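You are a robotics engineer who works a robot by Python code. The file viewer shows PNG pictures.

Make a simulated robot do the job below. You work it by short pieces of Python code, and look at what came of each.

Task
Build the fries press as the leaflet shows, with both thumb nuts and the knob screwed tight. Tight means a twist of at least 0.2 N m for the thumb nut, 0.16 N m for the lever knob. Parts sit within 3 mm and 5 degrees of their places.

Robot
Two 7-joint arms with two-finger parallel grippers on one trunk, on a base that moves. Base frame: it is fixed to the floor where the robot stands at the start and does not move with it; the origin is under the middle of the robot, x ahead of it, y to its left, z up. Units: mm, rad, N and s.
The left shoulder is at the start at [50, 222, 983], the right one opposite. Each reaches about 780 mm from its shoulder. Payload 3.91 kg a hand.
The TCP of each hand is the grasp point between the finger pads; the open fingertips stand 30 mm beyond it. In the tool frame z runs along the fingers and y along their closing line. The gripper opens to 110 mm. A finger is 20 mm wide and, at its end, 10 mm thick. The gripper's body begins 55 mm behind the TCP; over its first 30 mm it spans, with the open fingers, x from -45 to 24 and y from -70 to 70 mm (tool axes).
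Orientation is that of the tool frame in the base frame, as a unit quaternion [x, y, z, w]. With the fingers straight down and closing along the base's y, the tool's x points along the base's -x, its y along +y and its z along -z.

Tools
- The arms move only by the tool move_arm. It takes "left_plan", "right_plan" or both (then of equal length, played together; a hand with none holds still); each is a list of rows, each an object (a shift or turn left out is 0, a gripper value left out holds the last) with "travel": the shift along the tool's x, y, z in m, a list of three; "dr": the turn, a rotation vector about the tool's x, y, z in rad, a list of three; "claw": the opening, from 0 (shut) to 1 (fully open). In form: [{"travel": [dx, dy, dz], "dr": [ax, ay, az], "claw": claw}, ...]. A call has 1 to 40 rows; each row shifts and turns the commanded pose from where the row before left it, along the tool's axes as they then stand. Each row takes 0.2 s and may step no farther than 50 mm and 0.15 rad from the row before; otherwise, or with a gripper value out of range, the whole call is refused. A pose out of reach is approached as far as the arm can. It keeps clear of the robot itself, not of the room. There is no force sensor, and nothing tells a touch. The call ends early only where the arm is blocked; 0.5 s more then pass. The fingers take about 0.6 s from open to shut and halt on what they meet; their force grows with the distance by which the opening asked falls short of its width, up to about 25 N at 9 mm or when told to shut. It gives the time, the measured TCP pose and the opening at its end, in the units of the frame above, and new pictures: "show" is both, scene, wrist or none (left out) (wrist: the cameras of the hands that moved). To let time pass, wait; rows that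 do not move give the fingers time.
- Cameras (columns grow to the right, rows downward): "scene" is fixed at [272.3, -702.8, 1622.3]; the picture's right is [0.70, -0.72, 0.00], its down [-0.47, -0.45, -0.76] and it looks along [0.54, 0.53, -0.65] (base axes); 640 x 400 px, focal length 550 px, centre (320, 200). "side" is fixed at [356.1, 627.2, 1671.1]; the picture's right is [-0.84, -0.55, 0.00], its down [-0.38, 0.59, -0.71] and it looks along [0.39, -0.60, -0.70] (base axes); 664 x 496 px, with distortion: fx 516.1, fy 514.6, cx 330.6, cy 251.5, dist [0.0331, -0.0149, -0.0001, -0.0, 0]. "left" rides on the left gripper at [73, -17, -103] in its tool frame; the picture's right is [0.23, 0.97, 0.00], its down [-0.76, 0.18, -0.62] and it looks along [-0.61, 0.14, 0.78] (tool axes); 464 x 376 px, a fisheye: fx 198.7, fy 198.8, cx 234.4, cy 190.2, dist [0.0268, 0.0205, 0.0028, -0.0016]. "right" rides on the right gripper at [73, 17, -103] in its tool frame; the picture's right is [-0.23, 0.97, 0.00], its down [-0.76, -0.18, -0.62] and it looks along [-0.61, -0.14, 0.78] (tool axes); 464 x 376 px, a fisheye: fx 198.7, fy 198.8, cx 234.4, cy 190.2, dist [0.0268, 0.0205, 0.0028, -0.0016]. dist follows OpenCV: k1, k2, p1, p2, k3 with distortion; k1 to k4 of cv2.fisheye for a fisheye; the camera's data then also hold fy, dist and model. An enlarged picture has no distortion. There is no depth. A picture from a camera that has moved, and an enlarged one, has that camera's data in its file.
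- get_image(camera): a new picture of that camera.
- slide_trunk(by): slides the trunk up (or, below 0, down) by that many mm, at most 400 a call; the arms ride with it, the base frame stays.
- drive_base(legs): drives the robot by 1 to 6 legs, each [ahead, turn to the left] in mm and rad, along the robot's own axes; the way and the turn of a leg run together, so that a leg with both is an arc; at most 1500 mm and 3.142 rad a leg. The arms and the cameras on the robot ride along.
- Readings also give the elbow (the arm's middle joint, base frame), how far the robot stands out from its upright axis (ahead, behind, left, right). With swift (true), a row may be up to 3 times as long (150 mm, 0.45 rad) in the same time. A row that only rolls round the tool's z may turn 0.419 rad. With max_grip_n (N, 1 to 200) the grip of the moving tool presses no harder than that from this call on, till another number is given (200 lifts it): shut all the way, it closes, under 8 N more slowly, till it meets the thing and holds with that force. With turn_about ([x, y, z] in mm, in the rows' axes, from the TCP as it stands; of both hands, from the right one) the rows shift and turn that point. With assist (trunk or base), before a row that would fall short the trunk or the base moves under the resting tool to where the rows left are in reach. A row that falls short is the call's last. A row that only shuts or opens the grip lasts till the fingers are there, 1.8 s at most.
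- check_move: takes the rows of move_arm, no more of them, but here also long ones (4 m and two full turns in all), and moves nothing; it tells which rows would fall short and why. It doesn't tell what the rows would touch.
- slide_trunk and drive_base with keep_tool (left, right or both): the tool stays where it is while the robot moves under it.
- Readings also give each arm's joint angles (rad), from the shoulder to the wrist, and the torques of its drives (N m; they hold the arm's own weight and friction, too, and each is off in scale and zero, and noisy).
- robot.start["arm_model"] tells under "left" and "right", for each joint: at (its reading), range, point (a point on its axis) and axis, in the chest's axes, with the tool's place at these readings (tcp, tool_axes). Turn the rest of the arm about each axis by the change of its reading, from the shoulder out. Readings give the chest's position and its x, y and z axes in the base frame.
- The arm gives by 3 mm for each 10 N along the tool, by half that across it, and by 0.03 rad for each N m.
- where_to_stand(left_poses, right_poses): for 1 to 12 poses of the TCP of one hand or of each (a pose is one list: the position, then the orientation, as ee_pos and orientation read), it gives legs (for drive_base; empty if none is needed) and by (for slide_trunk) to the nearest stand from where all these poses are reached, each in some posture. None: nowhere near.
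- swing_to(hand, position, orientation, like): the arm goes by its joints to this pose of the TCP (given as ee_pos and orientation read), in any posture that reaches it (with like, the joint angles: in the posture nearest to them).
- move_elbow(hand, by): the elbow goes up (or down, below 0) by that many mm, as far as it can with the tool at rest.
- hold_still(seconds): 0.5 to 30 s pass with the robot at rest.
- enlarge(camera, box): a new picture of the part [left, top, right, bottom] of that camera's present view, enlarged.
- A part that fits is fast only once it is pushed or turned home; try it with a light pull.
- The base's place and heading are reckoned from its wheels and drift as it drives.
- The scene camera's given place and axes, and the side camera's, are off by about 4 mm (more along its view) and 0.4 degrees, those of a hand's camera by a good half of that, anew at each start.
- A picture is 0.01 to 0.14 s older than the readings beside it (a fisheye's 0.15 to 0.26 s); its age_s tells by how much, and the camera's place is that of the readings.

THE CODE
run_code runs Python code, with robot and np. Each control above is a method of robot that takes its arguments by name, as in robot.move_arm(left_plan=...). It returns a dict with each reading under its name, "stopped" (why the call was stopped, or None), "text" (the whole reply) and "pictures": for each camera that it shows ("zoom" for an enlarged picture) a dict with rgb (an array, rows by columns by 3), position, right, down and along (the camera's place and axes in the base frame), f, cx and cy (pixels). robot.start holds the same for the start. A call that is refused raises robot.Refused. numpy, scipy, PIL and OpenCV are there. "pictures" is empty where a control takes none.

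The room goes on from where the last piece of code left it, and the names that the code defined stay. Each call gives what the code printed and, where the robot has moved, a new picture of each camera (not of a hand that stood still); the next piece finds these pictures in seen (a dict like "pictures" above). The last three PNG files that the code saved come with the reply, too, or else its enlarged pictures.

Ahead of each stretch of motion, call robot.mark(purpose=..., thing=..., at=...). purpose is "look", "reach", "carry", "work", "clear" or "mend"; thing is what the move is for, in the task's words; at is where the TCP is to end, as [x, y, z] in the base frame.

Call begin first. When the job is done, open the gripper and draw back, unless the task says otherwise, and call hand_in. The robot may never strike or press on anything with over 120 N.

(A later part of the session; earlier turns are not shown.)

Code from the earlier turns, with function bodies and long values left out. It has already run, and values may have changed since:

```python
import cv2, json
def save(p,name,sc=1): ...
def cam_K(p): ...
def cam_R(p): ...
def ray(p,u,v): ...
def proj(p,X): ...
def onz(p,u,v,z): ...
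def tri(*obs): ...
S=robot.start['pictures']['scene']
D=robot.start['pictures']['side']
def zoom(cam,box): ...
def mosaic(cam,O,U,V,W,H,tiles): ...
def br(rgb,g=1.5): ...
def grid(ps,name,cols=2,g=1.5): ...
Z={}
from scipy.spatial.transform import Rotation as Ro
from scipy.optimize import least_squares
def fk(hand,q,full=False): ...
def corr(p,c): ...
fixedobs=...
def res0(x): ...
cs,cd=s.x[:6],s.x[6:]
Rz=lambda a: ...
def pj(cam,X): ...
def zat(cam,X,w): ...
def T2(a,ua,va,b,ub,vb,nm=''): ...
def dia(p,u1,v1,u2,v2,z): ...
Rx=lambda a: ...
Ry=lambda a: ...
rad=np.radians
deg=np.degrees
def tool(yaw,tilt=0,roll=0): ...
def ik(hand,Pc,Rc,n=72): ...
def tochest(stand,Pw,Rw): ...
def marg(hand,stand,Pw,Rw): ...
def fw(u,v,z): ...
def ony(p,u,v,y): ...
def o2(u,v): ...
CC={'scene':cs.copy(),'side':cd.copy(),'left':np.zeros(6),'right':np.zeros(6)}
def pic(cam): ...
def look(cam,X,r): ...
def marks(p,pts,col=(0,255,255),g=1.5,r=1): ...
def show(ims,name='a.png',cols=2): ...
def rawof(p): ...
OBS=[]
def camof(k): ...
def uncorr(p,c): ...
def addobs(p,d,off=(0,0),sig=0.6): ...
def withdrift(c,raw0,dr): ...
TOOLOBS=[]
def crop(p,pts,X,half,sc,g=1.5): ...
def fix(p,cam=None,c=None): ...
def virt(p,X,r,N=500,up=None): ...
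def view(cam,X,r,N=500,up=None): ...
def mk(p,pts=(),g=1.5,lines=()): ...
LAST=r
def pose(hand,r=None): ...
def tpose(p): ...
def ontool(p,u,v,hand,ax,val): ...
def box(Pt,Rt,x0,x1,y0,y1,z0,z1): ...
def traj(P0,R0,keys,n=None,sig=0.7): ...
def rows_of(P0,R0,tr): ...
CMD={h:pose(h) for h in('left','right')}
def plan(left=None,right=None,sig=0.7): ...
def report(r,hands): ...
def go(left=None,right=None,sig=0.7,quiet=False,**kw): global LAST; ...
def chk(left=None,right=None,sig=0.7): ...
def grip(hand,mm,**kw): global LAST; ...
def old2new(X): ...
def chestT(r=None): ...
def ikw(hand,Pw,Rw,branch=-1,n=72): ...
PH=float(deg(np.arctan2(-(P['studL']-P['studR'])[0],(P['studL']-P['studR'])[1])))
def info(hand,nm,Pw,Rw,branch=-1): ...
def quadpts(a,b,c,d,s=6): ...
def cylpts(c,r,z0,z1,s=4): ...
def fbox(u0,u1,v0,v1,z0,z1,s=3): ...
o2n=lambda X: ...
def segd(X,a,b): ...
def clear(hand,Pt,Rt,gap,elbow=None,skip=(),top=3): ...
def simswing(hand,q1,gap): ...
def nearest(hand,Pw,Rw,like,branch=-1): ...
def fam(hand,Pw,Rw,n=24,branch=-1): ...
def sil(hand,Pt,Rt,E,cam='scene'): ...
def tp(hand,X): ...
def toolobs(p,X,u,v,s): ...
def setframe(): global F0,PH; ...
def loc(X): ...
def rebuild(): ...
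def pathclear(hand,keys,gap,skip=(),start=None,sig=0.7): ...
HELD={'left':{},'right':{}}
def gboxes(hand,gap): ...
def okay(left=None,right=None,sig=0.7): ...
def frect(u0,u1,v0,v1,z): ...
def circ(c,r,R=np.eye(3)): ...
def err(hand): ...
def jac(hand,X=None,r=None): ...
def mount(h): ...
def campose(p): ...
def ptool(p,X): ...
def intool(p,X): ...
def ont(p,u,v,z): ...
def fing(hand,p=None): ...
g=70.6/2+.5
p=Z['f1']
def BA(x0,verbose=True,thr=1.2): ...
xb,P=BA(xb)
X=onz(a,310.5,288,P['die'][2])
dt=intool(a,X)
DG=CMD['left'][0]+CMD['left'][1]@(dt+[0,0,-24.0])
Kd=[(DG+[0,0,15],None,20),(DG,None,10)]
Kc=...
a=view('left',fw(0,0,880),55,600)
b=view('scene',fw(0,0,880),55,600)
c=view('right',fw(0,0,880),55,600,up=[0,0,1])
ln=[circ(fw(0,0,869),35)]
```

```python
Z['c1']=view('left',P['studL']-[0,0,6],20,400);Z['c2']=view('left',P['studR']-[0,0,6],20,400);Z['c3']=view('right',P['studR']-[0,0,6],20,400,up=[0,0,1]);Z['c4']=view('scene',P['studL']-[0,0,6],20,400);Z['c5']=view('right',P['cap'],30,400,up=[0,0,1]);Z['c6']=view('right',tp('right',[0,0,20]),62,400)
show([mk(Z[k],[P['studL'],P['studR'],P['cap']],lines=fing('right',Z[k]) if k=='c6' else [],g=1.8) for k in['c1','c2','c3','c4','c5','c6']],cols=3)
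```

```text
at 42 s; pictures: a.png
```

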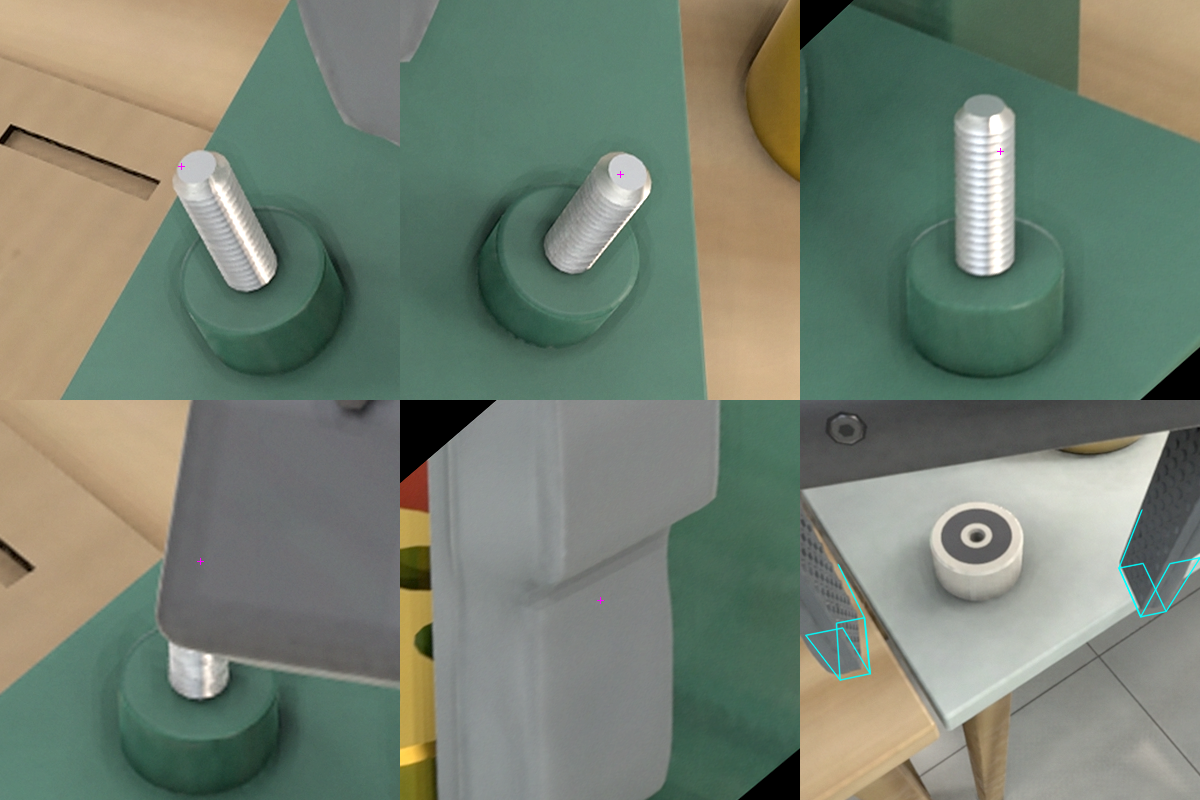

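```python
addobs(Z['c1'],{'studL':(198,166),'bossL':(256,270)},sig=.3);addobs(Z['c2'],{'studR':(226,171),'bossR':(173,252)},sig=.3);addobs(Z['c3'],{'studR':(184,107),'bossR':(185,262)},sig=.3);addobs(Z['c4'],{'bossL':(199,285)},sig=.3)
addobs(Z['ta'],{'dieH':(310,233)},sig=.3);addobs(Z['tb'],{'dieH':(312,227),'bossR':(592,505)},sig=.3);addobs(Z['tc'],{'dieH':(299,171)},sig=.3);OBS.pop(-2)
g=LAST['right_finger_gap']/2+.5;p=Z['c6'];print(proj(p,ptool(p,[[9.75,g,28.6],[9.75,-g,28.6]])))
toolobs(p,ptool(p,[9.75,g,28.6]),68,269,.5);toolobs(p,ptool(p,[9.75,-g,28.6]),341,212,.5)
xb,P=BA(xb);setframe();rebuild()
for k in ['studL','studR','bossL','bossR','seat','dieH','deckNL','deckFR']: print(k,loc(P[k]),end='; ')
print('\ntcp',loc(pose('left')[0]),loc(campose(Z['ta'])[0]),'die in tool',intool(Z['ta'],P['dieH']))
def fitcirc(ps,c,r,free='xy',arcs=None,w=1.2,pol=0,Rm=np.eye(3),iters=3):
    "edge fit of a circle; arcs: per picture (a0,a1) deg in Rm's plane"
    c=np.array(c,float);x=np.r_[c,r]
    for it in range(iters):
        pts=[]
        for k,p in enumerate(ps):
            a0,a1=arcs[k] if arcs else (0,360);im=cv2.GaussianBlur(p['rgb'].astype(np.float32),(0,0),1.0)
            for t in rad(np.arange(a0,a1,4.)):
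                e=Rm@[np.cos(t),np.sin(t),0];ss=np.linspace(-w,w,41);px=proj(p,x[:3]+(x[3]+ss)[:,None]*e).astype(np.float32)
                if px.min()<2 or px[:,0].max()>im.shape[1]-3 or px[:,1].max()>im.shape[0]-3: continue
                v=cv2.remap(im,px[None,:,0],px[None,:,1],cv2.INTER_LINEAR)[0];gv=np.gradient(v,axis=0);gm=np.linalg.norm(gv,axis=1) if pol==0 else pol*gv.sum(1)
                i=gm[1:-1].argmax()+1;pts.append((p,px[i],gm[i]))
        idx=['xyzr'.index(ch) for ch in free];rays=[ray(p,*uv) for p,uv,_ in pts];O=np.array([a for a,b in rays]);Dd=np.array([b for a,b in rays]);nrm=Rm[:,2]
        def f(y):
            z=x.copy();z[idx]=y;X=O+Dd*(((z[:3]-O)@nrm)/(Dd@nrm))[:,None];return np.linalg.norm(X-z[:3],axis=1)-z[3]
        s=least_squares(f,x[idx],loss='cauchy',f_scale=.15);x[idx]=s.x;w=max(w*.6,.6)
    return x,float(np.median(np.abs(s.fun)).round(2))
a,b,c=[fix(Z[k]) for k in('ta','tb','tc')]
x,e=fitcirc([a,b,c],fw(0,0,869.5),34.8,'xyzr',[(120,240),(130,250),(130,260)],pol=-1);print(loc(x[:3]),x[3],e)
show([mk(q,lines=[circ(x[:3],x[3]),circ(x[:3],26.8),circ(P['dieH'],23.5)],g=1.7) for q in(a,b,c)],cols=3)
```

```text
[[ 66.83512073 271.08367542]
 [342.49780017 213.2989871 ]]
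[[ 2.692   0.4597  5.2854  0.0014 -0.0049 -0.0019]
 [-0.3088 -1.1254  2.6625 -0.0011  0.0008 -0.0018]
 [-0.1705  1.3953  3.6778 -0.001   0.0073 -0.0012]
 [ 2.3009  0.7525  0.0344 -0.0007  0.0038 -0.0031]] [ 3.655  -1.4679 -0.0018]
rms 0.49 [('deckNR', 'scene', 1.5), ('die', 'left', 1.4), ('tool', 'scene', 1.4), ('tool', 'side', 1.3)]
stops [([571, -570, 1048], [0.3, -1.5, -3.4]), ([601, -381, 1452], [0.4, 0.5, 0.7]), ([692, -400, 1026], [-0.6, 1.1, 0.9]), ([779, -373, 954], [-1.2, 0.6, -0.8]), ([838, -153, 1328], [-0.3, 0.0, 0.5]), ([996, 301, 988], [0.2, -0.6, -0.6]), ([1032, 252, 1004], [-0.5, -0.3, 1.0])]
[ 765.6744802  -386.02838497    0.        ] -4.041456978018035
studL [  0.   67.  894.2]; studR [  0.  -67.  894.4]; bossL [  1.3  68.3 872.4]; bossR [ -0.6 -67.6 875.8]; seat [  1.5   1.5 867.7]; dieH [  1.6  -0.6 901.3]; deckNL [-42.3  86.2 866. ]; deckFR [ 42.  -86.2 865.6]; 
tcp [  2.3  -0.8 923.9] [  1.4  -1.9 923.1] die in tool [-0.06565114  1.30039091 21.77611221]
[  4.1  -0.1 870.8] 37.9689040897118 0.29
at 42 s; pictures: a.png
```

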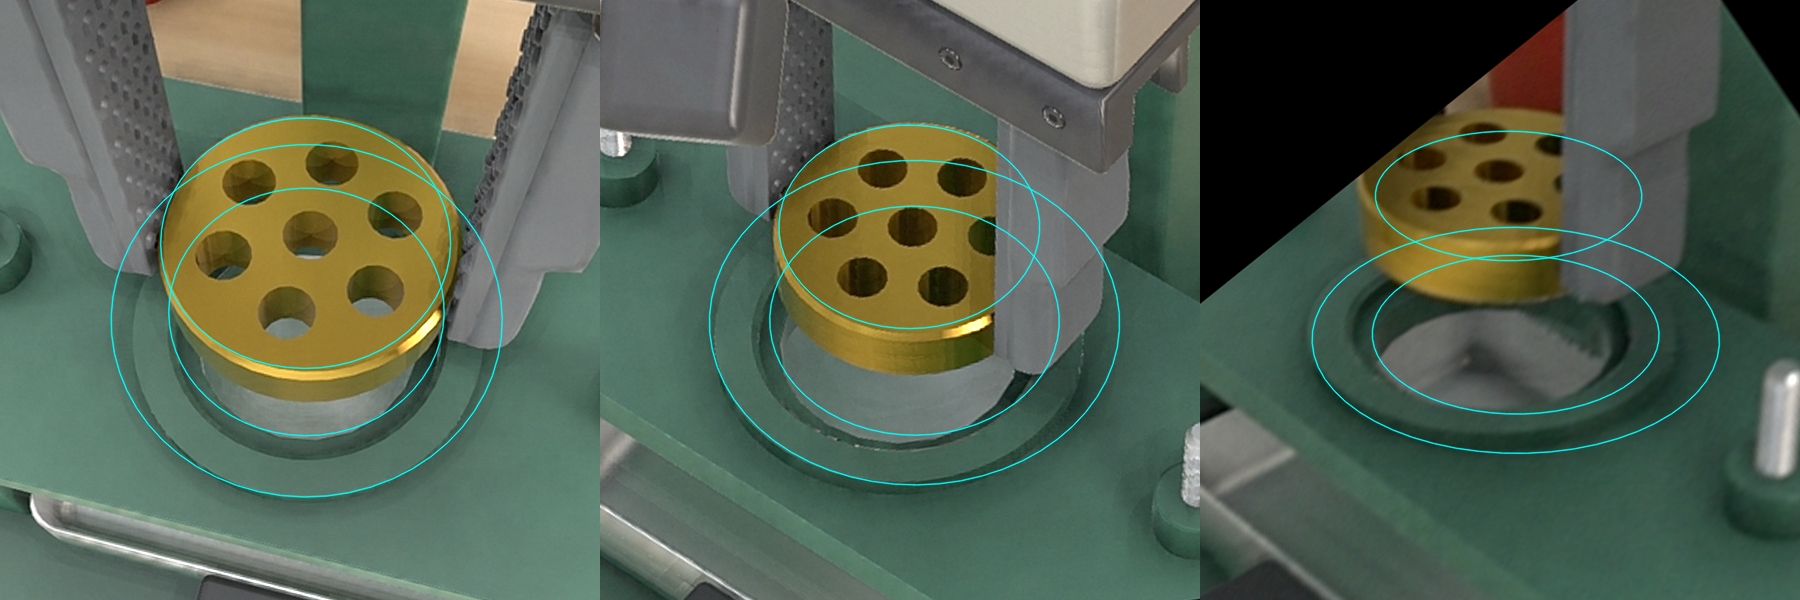

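```python
STOP={}
def storestops():
    G=sorted({tuple(o[2]['position'].round(0)) for o in OBS if o[1] in('left','right')});STOP.clear();STOP.update({k:xb[27+3*i:30+3*i] for i,k in enumerate(G)})
def fs(p):
    q=fix(p);q['position']=q['position']+STOP.get(tuple(p['raw']['position'].round(0)),0);return q
storestops()
print('finger corner',loc(tri((fs(Z['tb']),440,374),(fs(Z['tc']),395,301))[0]))
Pc=CMD['left'][0]+Rz(rad(PH))@[-1.0,0.4,-16]
go([(Pc,None,12)],sig=0.5)
a=view('left',fw(0,0,876),45,600);b=view('scene',fw(0,0,876),45,600);c=view('right',fw(0,0,876),45,600,up=[0,0,1])
show([mk(x,g=1.9) for x in(a,b,c)],cols=3);Z['ta'],Z['tb'],Z['tc']=a,b,c
print(loc(pose('left')[0]),loc(campose(a)[0]),Z['tc']['raw']['position'])
```

```text
finger corner [ -9.3 -36.6 896.4]
left at [ 765.5 -385.6  907.7] err [ 0.8 -0.  -1.3] rot err [-0.12 -0.23 -0.21] gap 48.8 
  q [1.578, -0.023, -1.77, 1.496, -1.553, 1.374, -1.3] elbow [840.8, -111.2, 1152.8] tq [13.69, -0.38, 5.36, 0.04, -0.04, -0.23, 0.14]
t 43.4 stopped None chest [444.9, -158.8, 1154.5]
[ -0.2   0.4 907.7] [  0.7  -1.2 909.8] [ 570.8 -569.5 1047.9]
at 43 s; pictures: scene, left, side, a.png
```

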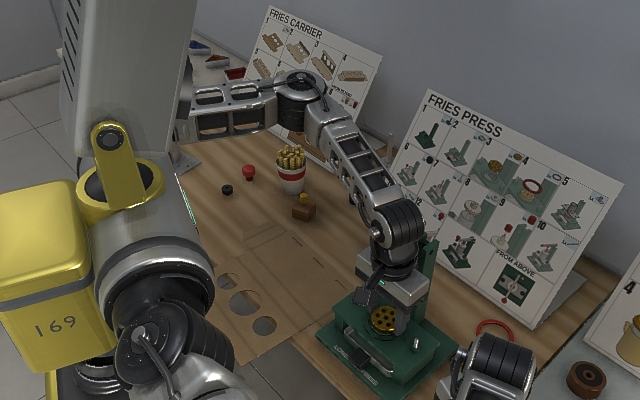

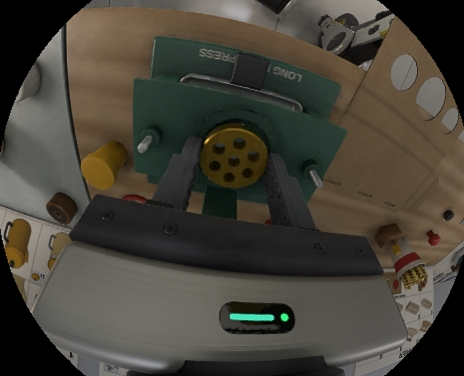

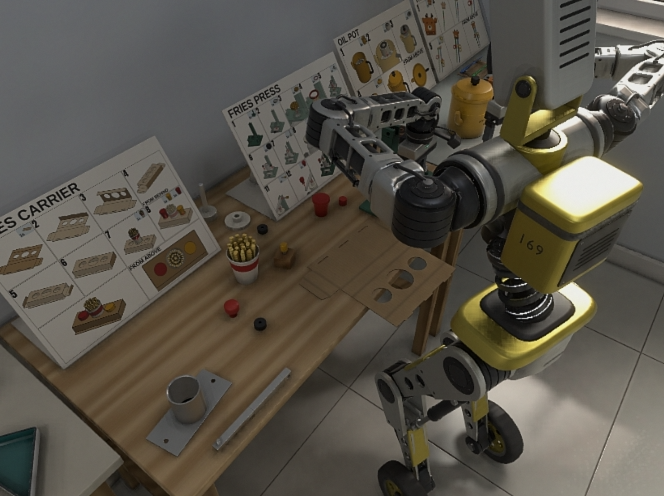

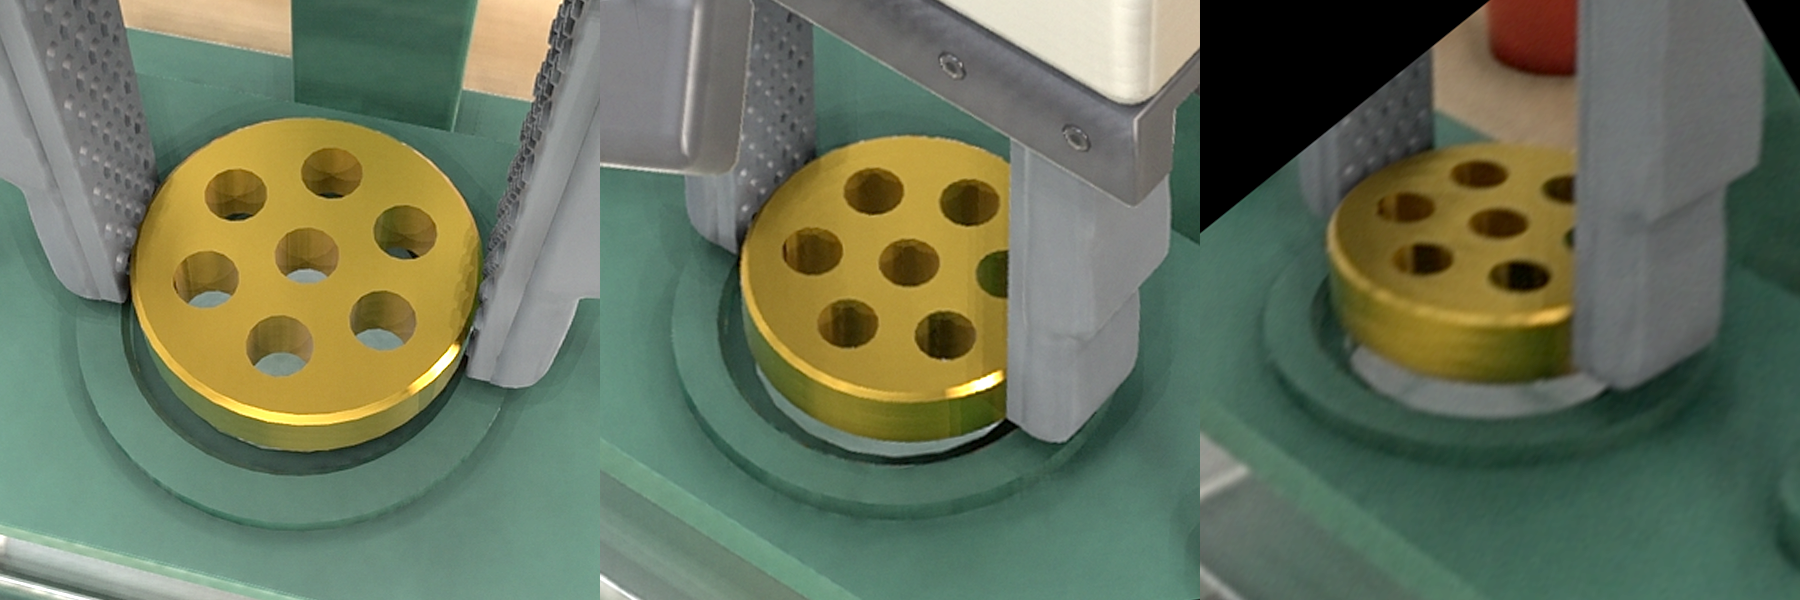

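```python
X,e=tri((fs(Z['tb']),309,263),(fs(Z['tc']),298,223));print(loc(X),e)
a=Z['ta'];Xa=onz(a,307,255,X[2]);print('left: die',loc(Xa))
x,e=fitcirc([a],fw(0,0,869.5),34.5,'xyr',[(110,250)],w=2);print('left: collar',loc(x[:3]),x[3],e)
b=Z['tb'];y,e=fitcirc([b],fw(0,0,869.5),34.5,'xyr',[(100,270)],w=1.5);print('scene: collar',loc(y[:3]),y[3],e)
show([mk(a,lines=[circ(x[:3],x[3])],g=2),mk(b,lines=[circ(y[:3],y[3])],g=2)])
```

```text
[ -0.1  -1.7 886.4] [0.1, 0.1]
left: die [  1.9  -0.6 886.4]
left: collar [  2.4   0.9 869.5] 34.73658964750823 0.04
scene: collar [  0.5   0.9 869.5] 34.03564974158567 0.06
at 43 s; pictures: a.png
```

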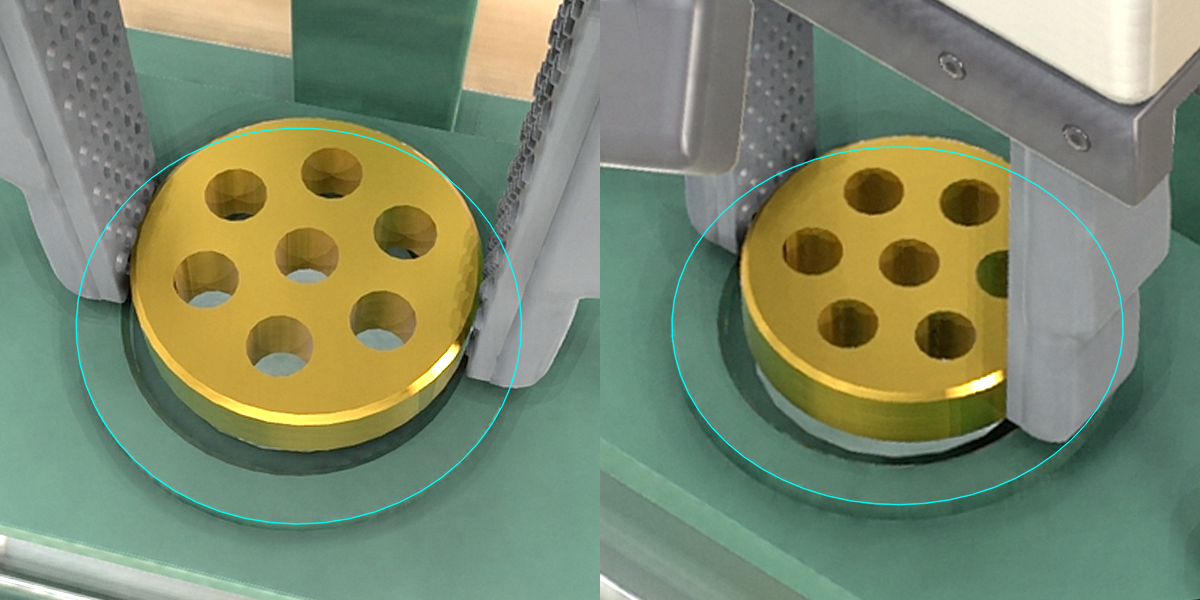

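```python
Pc=CMD['left'][0]+Rz(rad(PH))@[0.3,1.6,0]
go([(Pc+[0,0,-2],None,4),(Pc+[0,0,-10.6],None,5)],sig=0.4)
a=view('left',fw(0,0,872),45,500);b=view('scene',fw(0,0,872),45,500);c=view('right',fw(0,0,872),45,500,up=[0,0,1])
show([mk(x,g=1.9) for x in(a,b,c)],cols=3)
```

```text
left at [ 764.6 -385.   902.6] err [-0.5 -1.   4.2] rot err [-0.12 -0.23 -0.21] gap 48.8 
  q [1.566, -0.021, -1.778, 1.497, -1.564, 1.365, -1.3] elbow [840.0, -115.1, 1148.4] tq [10.87, -0.51, 2.3, -0.3, -0.07, -0.55, 0.05]
t 44.4 stopped None chest [444.4, -158.4, 1154.7]
at 44 s; pictures: scene, left, side, a.png
```

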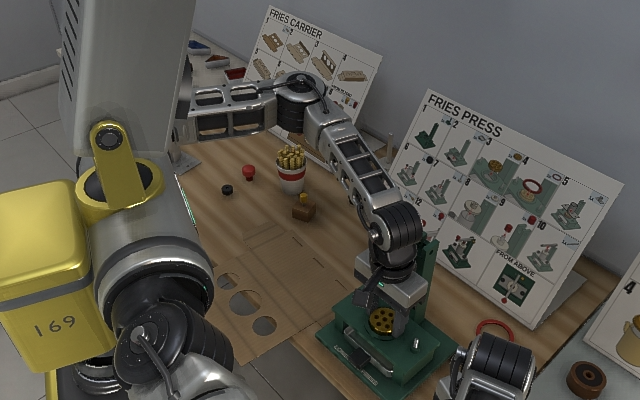

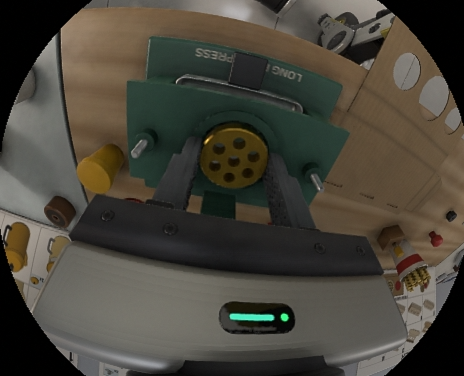

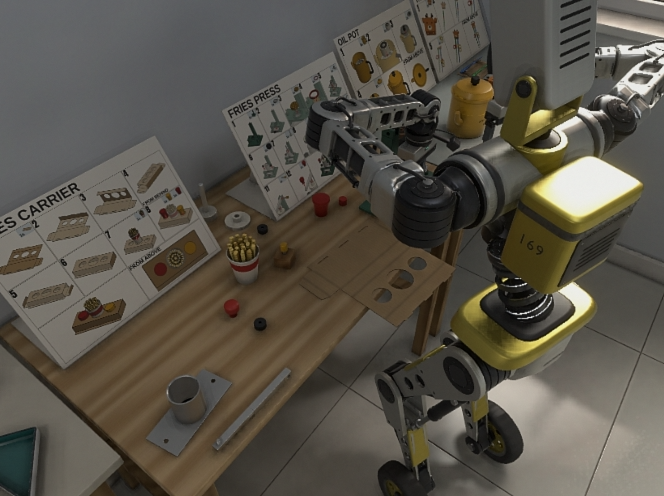

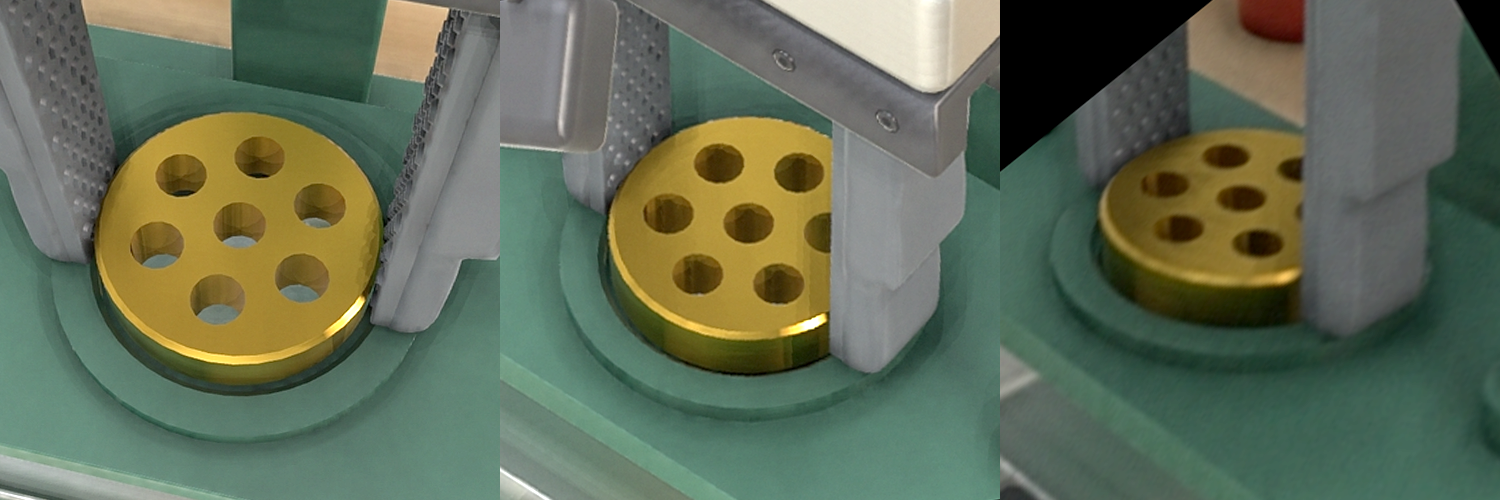

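```python
X,e=tri((fs(b),249,222),(fs(c),241,198));print(loc(X),e)
print('left: die',loc(onz(a,240,224,X[2])))
x,e=fitcirc([a],fw(1,0,869.5),34.5,'xyr',[(110,250)],w=2);print('left: collar',loc(x[:3]),x[3],e)
y,e=fitcirc([b],fw(0,0,869.5),34.3,'xyr',[(100,270)],w=1.5);print('scene: collar',loc(y[:3]),y[3],e)
for nm,q in(('left',a),('scene',b),('right',c)): print(nm,[loc(onz(q,u,v,X[2])) for u,v in {'left':[(259,157),(182,175),(157,245),(218,299),(302,278),(320,205)],'scene':[(219,162),(298,172),(168,214),(197,274),(279,284)],'right':[]}[nm]])
a2=view('left',fw(-20,0,870),28,700);b2=view('scene',fw(-12,0,870),30,700)
show([mk(a2,g=2.2),mk(b2,g=2.2)])
```

```text
[ -4.   -2.4 885.9] [0.3, 0.3]
left: die [ -3.1   1.1 885.9]
left: collar [  0.9   1.8 869.5] 34.687892750091656 0.05
scene: collar [  0.7   0.8 869.5] 34.277511732208886 0.07
left [array([ 10.6,   0.9, 885.9]), array([  4.1,  12.8, 885.9]), array([ -9.9,  13.3, 885.9]), array([-17.1,   1.4, 885.9]), array([-10.6, -10.7, 885.9]), array([  3.4, -11. , 885.9])]
scene [array([  4. ,   9.9, 885.9]), array([ 10.6,  -2.7, 885.9]), array([-10.9,  10. , 885.9]), array([-18.4,  -2.2, 885.9]), array([-11.5, -15.1, 885.9])]
right []
at 44 s; pictures: a.png
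```

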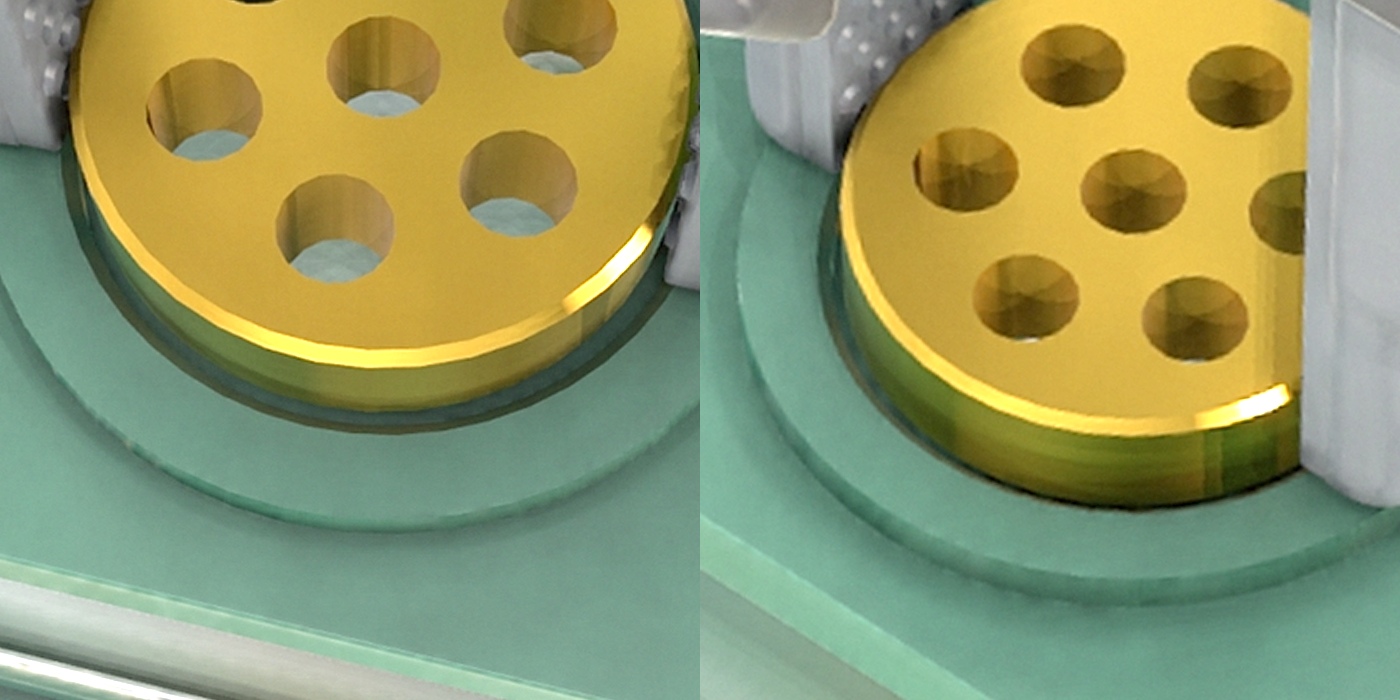

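```python
s4=fix(Z['s4'],'scene');v4=virt(s4,fw(0,0,868),40,700)
y,e=fitcirc([v4],fw(0,0,869.5),34.3,'xyr',w=1.5);print(loc(y[:3]),y[3],e)
cz=lambda z:np.r_[y[:2],z]
show([mk(v4,g=2.2),mk(v4,lines=[circ(cz(869.5),y[3]),circ(cz(865.5),22)],g=2.2)])
```

```text
[  0.6   0.9 869.5] 34.12616875177955 0.05
at 44 s; pictures: a.png
```

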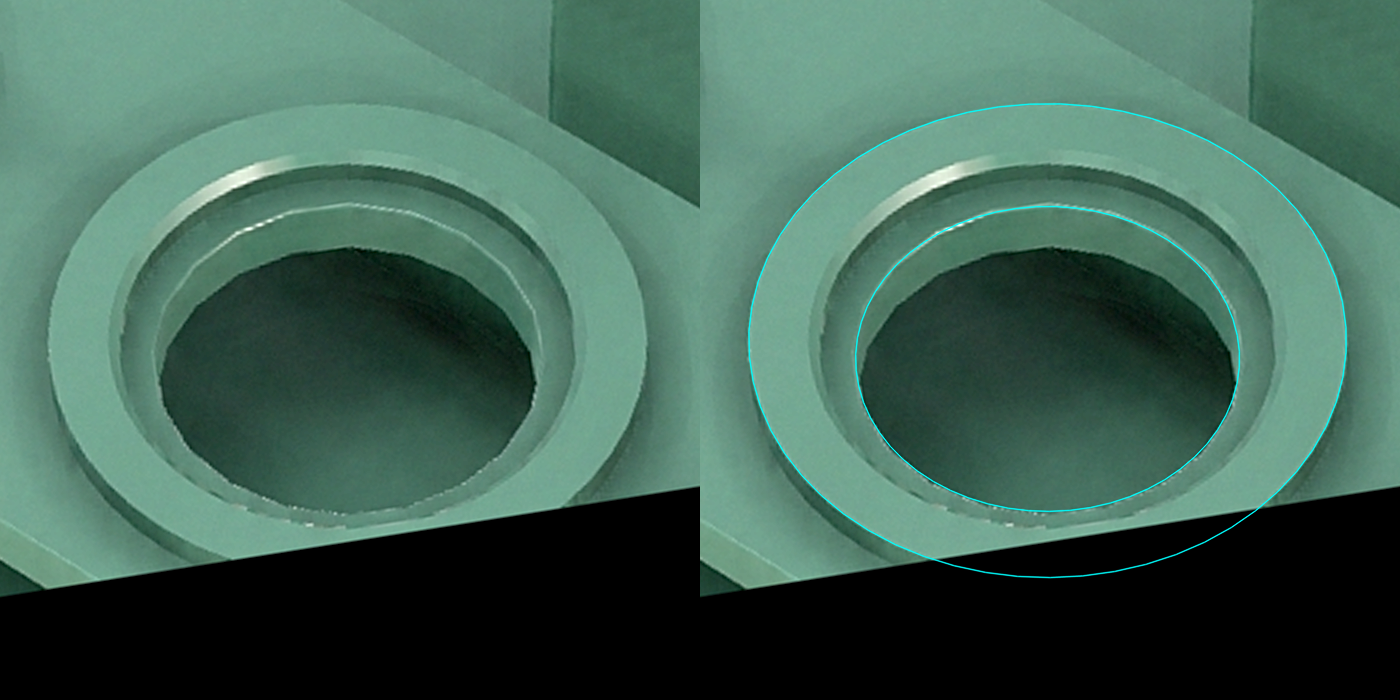

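```python
RG=old2new([923.5,-515,805]);print(RG)
robot.mark(purpose='clear',thing='die',at=(CMD['left'][0]+[0,0,60]).tolist())
go([(CMD['left'][0]+[0,0,4],None,8)],sig=0.3,quiet=True);grip('left',66);HELD['left']={}
BC=(P['plH1']+P['plH2'])/2;d=P['plH1']-P['plH2'];BY=float(deg(np.arctan2(-d[0],d[1])));print(BC,BY)
Pc=CMD['left'][0]
KL=[(Pc+[-3,2,45],None,25),([760,-290,985],tool(15),44,78),([800,-100,1000],tool(65),44),([850,120,1000],tool(125),44),([840,320,970],tool(175),44),([BC[0],BC[1],935],tool(180+BY),30)]
KR=[([760,-590,950],tool(-27),44),([RG[0]-12,RG[1]-5,925],tool(-30),44),([RG[0],RG[1],880],tool(-30),25)]
pathclear('left',KL,66);pathclear('right',KR,88)
if okay(KL,KR):
    robot.mark(purpose='reach',thing='ring',at=[RG[0],RG[1],831])
    go(KL,KR)
    a=view('right',RG,60,600);b=view('right',tp('right',[0,0,20]),62,600);c=view('left',[BC[0],BC[1],830],95,600)
    show([mk(a,lines=[circ(RG,33),circ(RG,26)]),mk(b,lines=fing('right',b),g=2),mk(c,[P['plH1'],P['plH2'],P['barreltop']])],cols=3);Z['ta'],Z['tb'],Z['tc']=a,b,c
```

```text
[ 926.66229124 -517.1496371   804.61196891]
left gap 66.4 pos [764.6, -385.1, 902.6] None
[834.42542046 363.64226966 803.19451024] 5.46885509943102
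clear: [((11.7, 'f+', 0), 'deck'), ((13.9, 'f+', 0), 'studs'), ((17.1, 'dark', 0), 'post'), ((33.5, 'f+', 29), 'barrel'), ((65.3, 'f-', 17), 'fries')]
clear: [((26.6, 'cam', 11), 'post'), ((43.5, 'f-', 10), 'yelcup'), ((50.0, 'f+', 11), 'table'), ((51.0, 'f+', 11), 'press'), ((66.1, 'f+', 5), 'deck')]
30 rows: every row is in reach
left at [835.8 363.8 934.5] err [ 1.4  0.2 -0.5] rot err [-0.11 -0.01 -0.2 ] gap 77.8 
  q [1.784, 2.14, -1.758, 1.653, -1.684, 1.574, 0.014] elbow [548.6, 321.5, 1125.0] tq [-0.53, -3.2, 5.12, 0.38, -0.04, -0.29, 0.02]
right at [ 925.3 -515.9  878.7] err [-1.4  1.2 -1.3] rot err [ 0.22 -0.06  0.2 ] gap 88.2 
  q [1.585, 0.257, -2.004, 0.897, -1.279, 1.248, -2.429] elbow [651.2, -551.3, 1155.6] tq [16.71, 0.05, 3.5, -1.06, 0.07, 0.14, 0.03]
t 52.2 stopped None chest [444.5, -158.0, 1158.5]
at 52 s; pictures: scene, right, left, side, a.png
```

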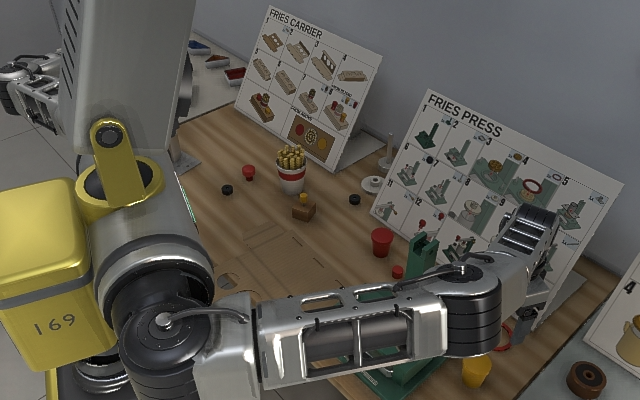

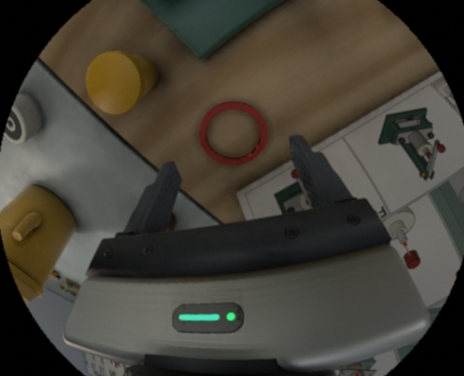

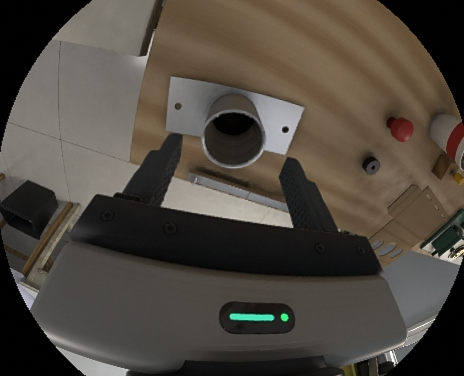

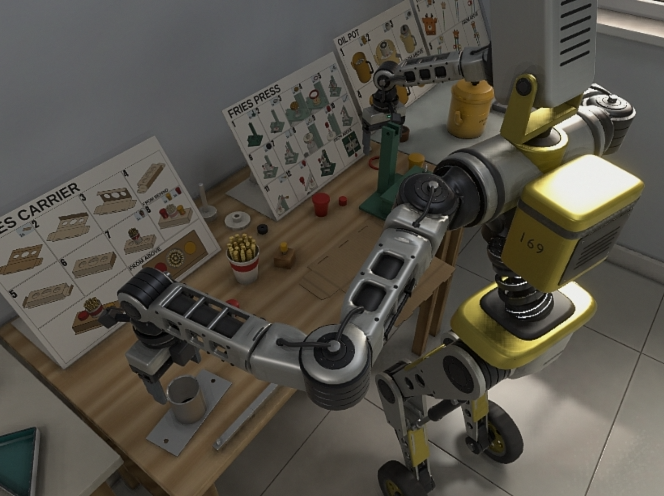

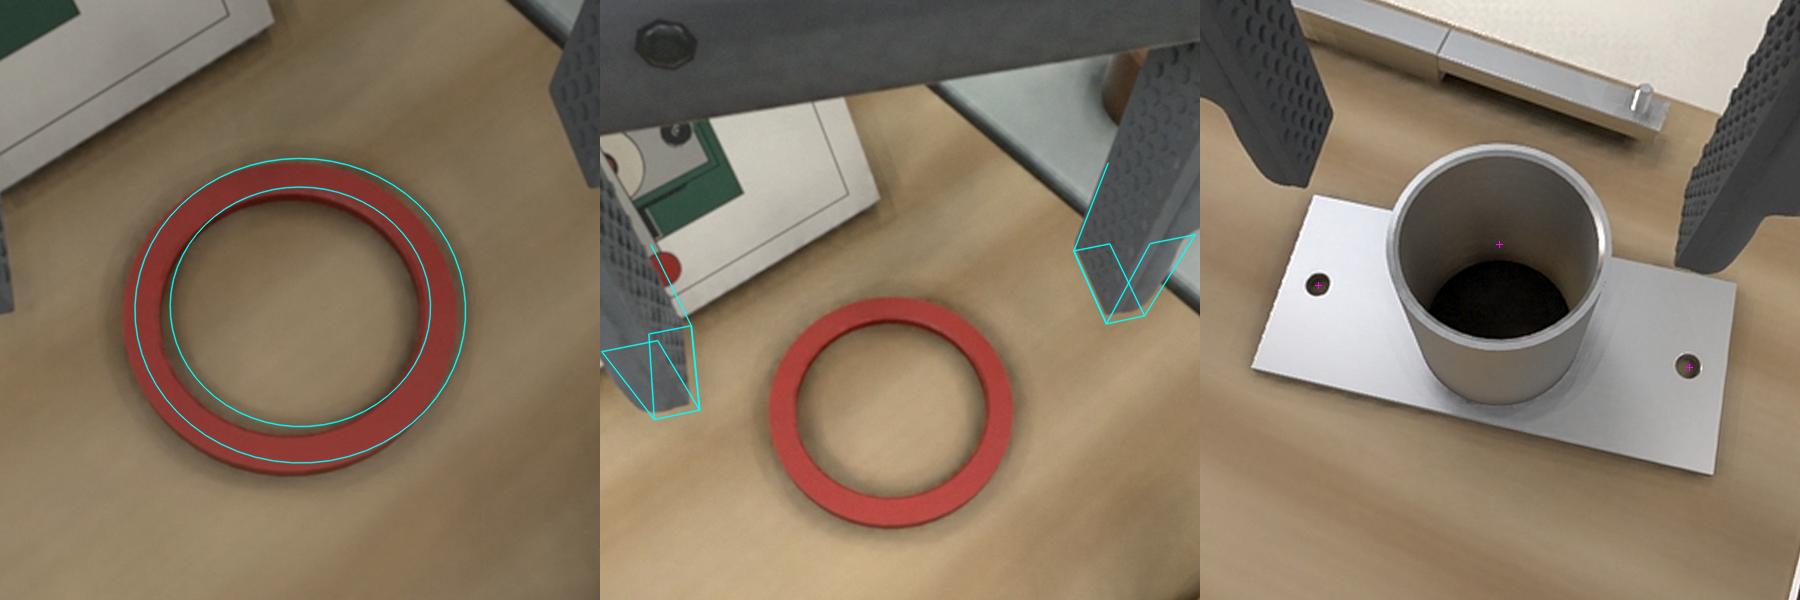

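```python
g=LAST['right_finger_gap']/2+.5;p=Z['tb']
toolobs(p,ptool(p,[9.75,g,28.6]),89,404,.3);toolobs(p,ptool(p,[9.75,-g,28.6]),508,315,.3);toolobs(p,ptool(p,[-9.3,-g,29.3]),475,250,.4)
es=virt(fix(uncorr(Z['es'],cs),'scene'),RG,45,600)
x,e=fitcirc([Z['ta']],RG+[-1.5,1.5,0],33,'xyr',[(-110,50)],w=2);print(x,e)
xi,e=fitcirc([Z['ta']],x[:3],26,'xyr',[(80,220)],w=1.2);print(xi,e)
y,e=fitcirc([es],RG,33,'xyr',[(-70,110)],w=1.5);print(y,e)
yi,e=fitcirc([es],y[:3],26,'xyr',[(110,290)],w=1.2);print(yi,e)
Z['f2']=view('side',tp('right',[0,0,25]),60,600)
show([mk(es,lines=[circ(y[:3],y[3]),circ(yi[:3],yi[3]),circ(y[:3]-[0,0,4],y[3])]),mk(Z['f2'],lines=fing('right'),g=2)])
cr=(x[:3]+xi[:3])/2;cs_=(y[:3]+yi[:3])/2
addobs(Z['ta'],{'ring':tuple(proj(Z['ta'],cr)[0])},sig=.3);addobs(es,{'ring':tuple(proj(es,cs_)[0])},sig=.3)
addobs(Z['tc'],{'plH2':(118,284.5),'plH1':(488,366),'barreltop':(298.5,245),'plC':(52,368),'plB':(113,196),'plA':(536,283),'levstud':(445,88)},sig=.5)
```

```text
[ 927.0984859  -514.8182448   804.61196891   33.20637621] 0.07
[ 926.65722383 -514.84788728  804.61196891   26.48044185] 0.11
[ 927.09621098 -516.77728273  804.61196891   33.02087005] 0.06
[ 926.46087643 -516.92436449  804.61196891   26.03291737] 0.05
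at 52 s; pictures: a.png
```

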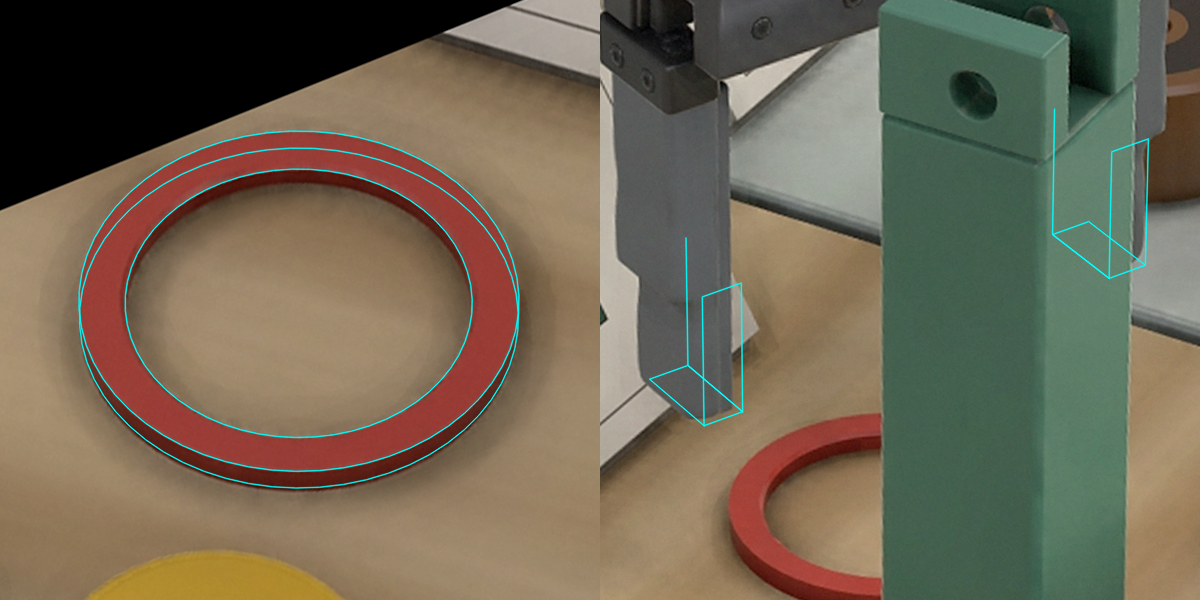

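```python
p=Z['f2'];X=tp('right',[0,0,28]);toolobs(p,X,*(proj(p,X)[0]+[-10,-5]),.8)
xb,P=BA(xb);setframe();rebuild();storestops()
for k in ['ring','nut1','plH1','plH2','barreltop','levstud','cap']: print(k,P[k].round(1),end='; ')
a=fix(Z['ta']);x,e=fitcirc([a],P['ring'],33,'xyr',[(-110,50)],w=2);xi,e=fitcirc([a],x[:3],26,'xyr',[(80,220)],w=1.2)
rt=intool(a,(x[:3]+xi[:3])/2);print('\nring in tool',rt,x[3],xi[3],campose(a)[0],pose('right')[0],CMD['right'][0])
```

```text
[[ 3.3737 -0.3654  3.9919  0.0026 -0.0045 -0.0013]
 [ 0.313  -0.7865  2.548  -0.0013  0.0015 -0.0024]
 [-0.1124  1.4883  3.8834 -0.      0.0068 -0.0004]
 [ 1.5177  0.2721  0.9534 -0.0002  0.0046 -0.0024]] [ 3.7201 -1.1524 -0.0027]
rms 0.5 [('deckNR', 'scene', 1.6), ('die', 'left', 1.5), ('tool', 'scene', 1.4), ('tool', 'right', 1.6), ('tool', 'side', 1.3)]
stops [([571, -570, 1048], [0.1, -0.9, -2.9]), ([601, -381, 1452], [0.2, 0.6, 0.8]), ([692, -400, 1026], [-1.2, 1.1, 0.8]), ([779, -373, 954], [-1.6, 0.7, -1.0]), ([838, -153, 1328], [-0.4, 0.0, 0.4]), ([870, -465, 982], [0.4, -0.4, 0.2]), ([907, 387, 1037], [-0.1, 0.1, -0.3]), ([996, 301, 988], [0.2, -0.7, -0.6]), ([1032, 252, 1004], [-0.6, -0.3, 1.2])]
[ 765.13405401 -386.03052796    0.        ] -4.096077755680464
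ring [ 927.4 -516.2  802.3]; nut1 [846.3 145.2 816. ]; plH1 [828.1 430.3 803.5]; plH2 [840.8 296.8 803.2]; barreltop [834.6 363.4 872.7]; levstud [741.8 387.4 828.8]; cap [ 919.5 -299.9  816.6]; 
ring in tool [-1.70716014  0.59645315 76.96423572] 33.52599025207189 26.46879247281981 [ 924.91337916 -515.57030027  879.28332442] [ 925.3 -515.9  878.7] [ 926.66229124 -517.1496371   880.        ]
at 52 s; pictures: none, as the robot has not moved
```

```python
RGp=CMD['right'][0]+CMD['right'][1]@np.array([-1.2,0.6,50.2]);print(RGp)
go(right=[(RGp+[0,0,12],None,20),(RGp,None,8)],sig=0.6)
grip('right',0)
a=view('right',tp('right',[0,0,27]),50,600);b=view('side',tp('right',[0,0,20]),55,600)
show([mk(a,g=1.8),mk(b,g=1.8)]);Z['rg']=a
```

```text
[ 928.00152173 -517.23002186  829.8       ]
right at [ 927.4 -515.5  829.7] err [-0.6  1.7 -0.1] rot err [ 0.08 -0.14  0.09] gap 88.3 
  q [1.477, 0.204, -2.007, 0.778, -1.3, 1.187, -2.477] elbow [656.9, -538.1, 1124.6] tq [15.12, -0.39, 2.78, -0.87, 0.09, -0.11, 0.04]
t 53.6 stopped None chest [444.2, -157.8, 1158.6]
right gap 64.3 pos [927.3, -515.2, 829.6] None
at 55 s; pictures: scene, right, side, a.png
```

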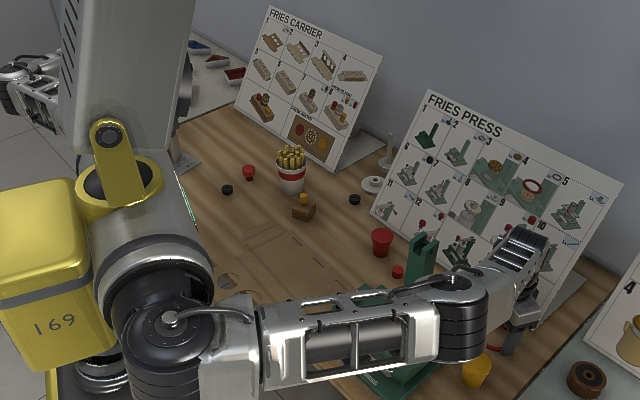

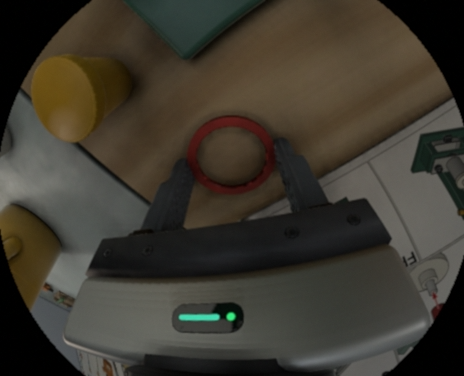

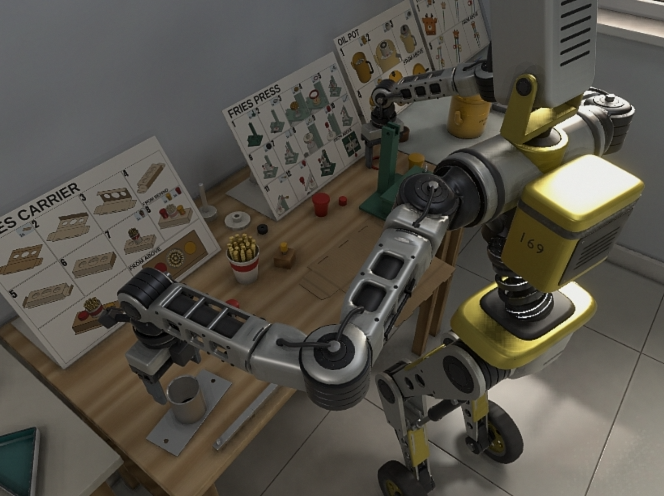

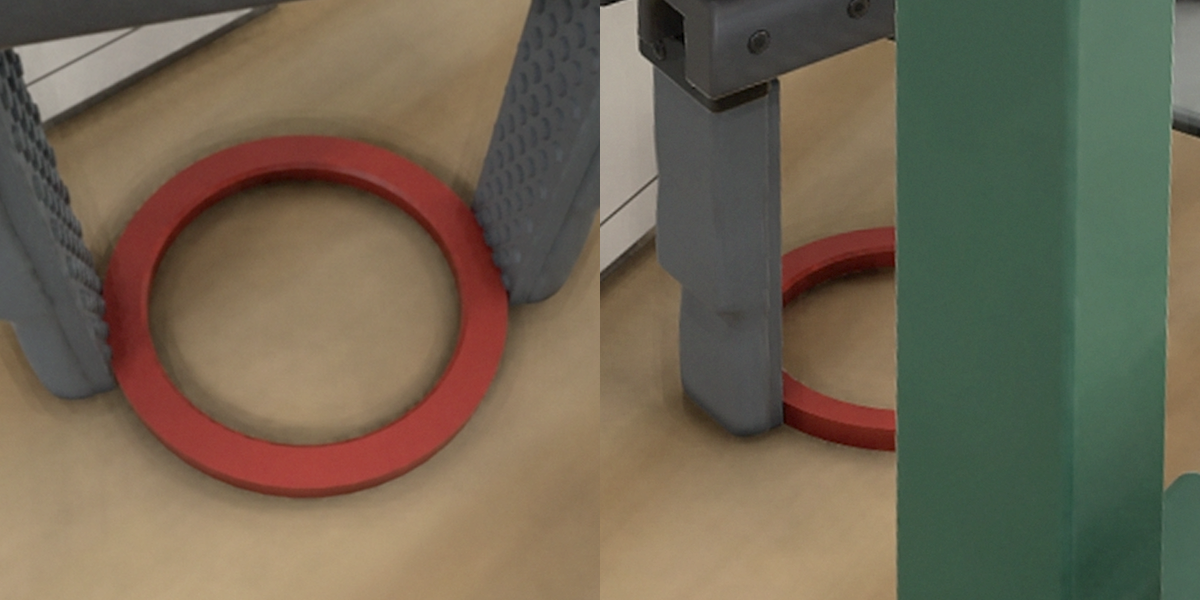

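```python
Pc=CMD['right'][0];HELD['right']={'ring':([-33,-33,25],[33,33,30])}
K=[(Pc+[0,-2,45],None,25),(fw(120,-135,945),tool(-15),44),(fw(15,-125,950),tool(PH-5),44),(fw(-6,-45,945),tool(PH-5),40),(fw(0,0,935),None,25),(fw(0,0,916),None,15)]
pathclear('right',K,64,skip=('table',))
if okay(right=K):
    robot.mark(purpose='carry',thing='ring',at=fw(0,0,900).tolist())
    go(right=K)
    a=view('right',fw(0,0,882),50,600);b=view('scene',fw(0,0,882),50,600);c=view('side',fw(0,0,882),50,600)
    show([mk(x,g=1.7) for x in(a,b,c)],cols=3);Z['ta'],Z['tb'],Z['tc']=a,b,c
```

```text
clear: [((14.3, 'dark', 12), 'post'), ((14.5, 'f-', 10), 'studs'), ((16.7, 'ring', 0), 'press'), ((20.0, 'f+', 13), 'deck'), ((25.1, 'ring', 2), 'yelcup')]
14 rows: every row is in reach
right at [ 764.7 -383.1  916.5] err [-0.4  2.9  0.5] rot err [-0.23  0.02  0.15] gap 64.3 
  q [1.827, 0.478, -2.021, 1.944, -1.47, 1.187, -1.99] elbow [602.4, -599.0, 1212.9] tq [11.68, 0.46, 4.34, -0.45, 0.04, 0.1, -0.01]
t 57.8 stopped None chest [444.9, -160.1, 1152.7]
at 58 s; pictures: scene, right, side, a.png
```

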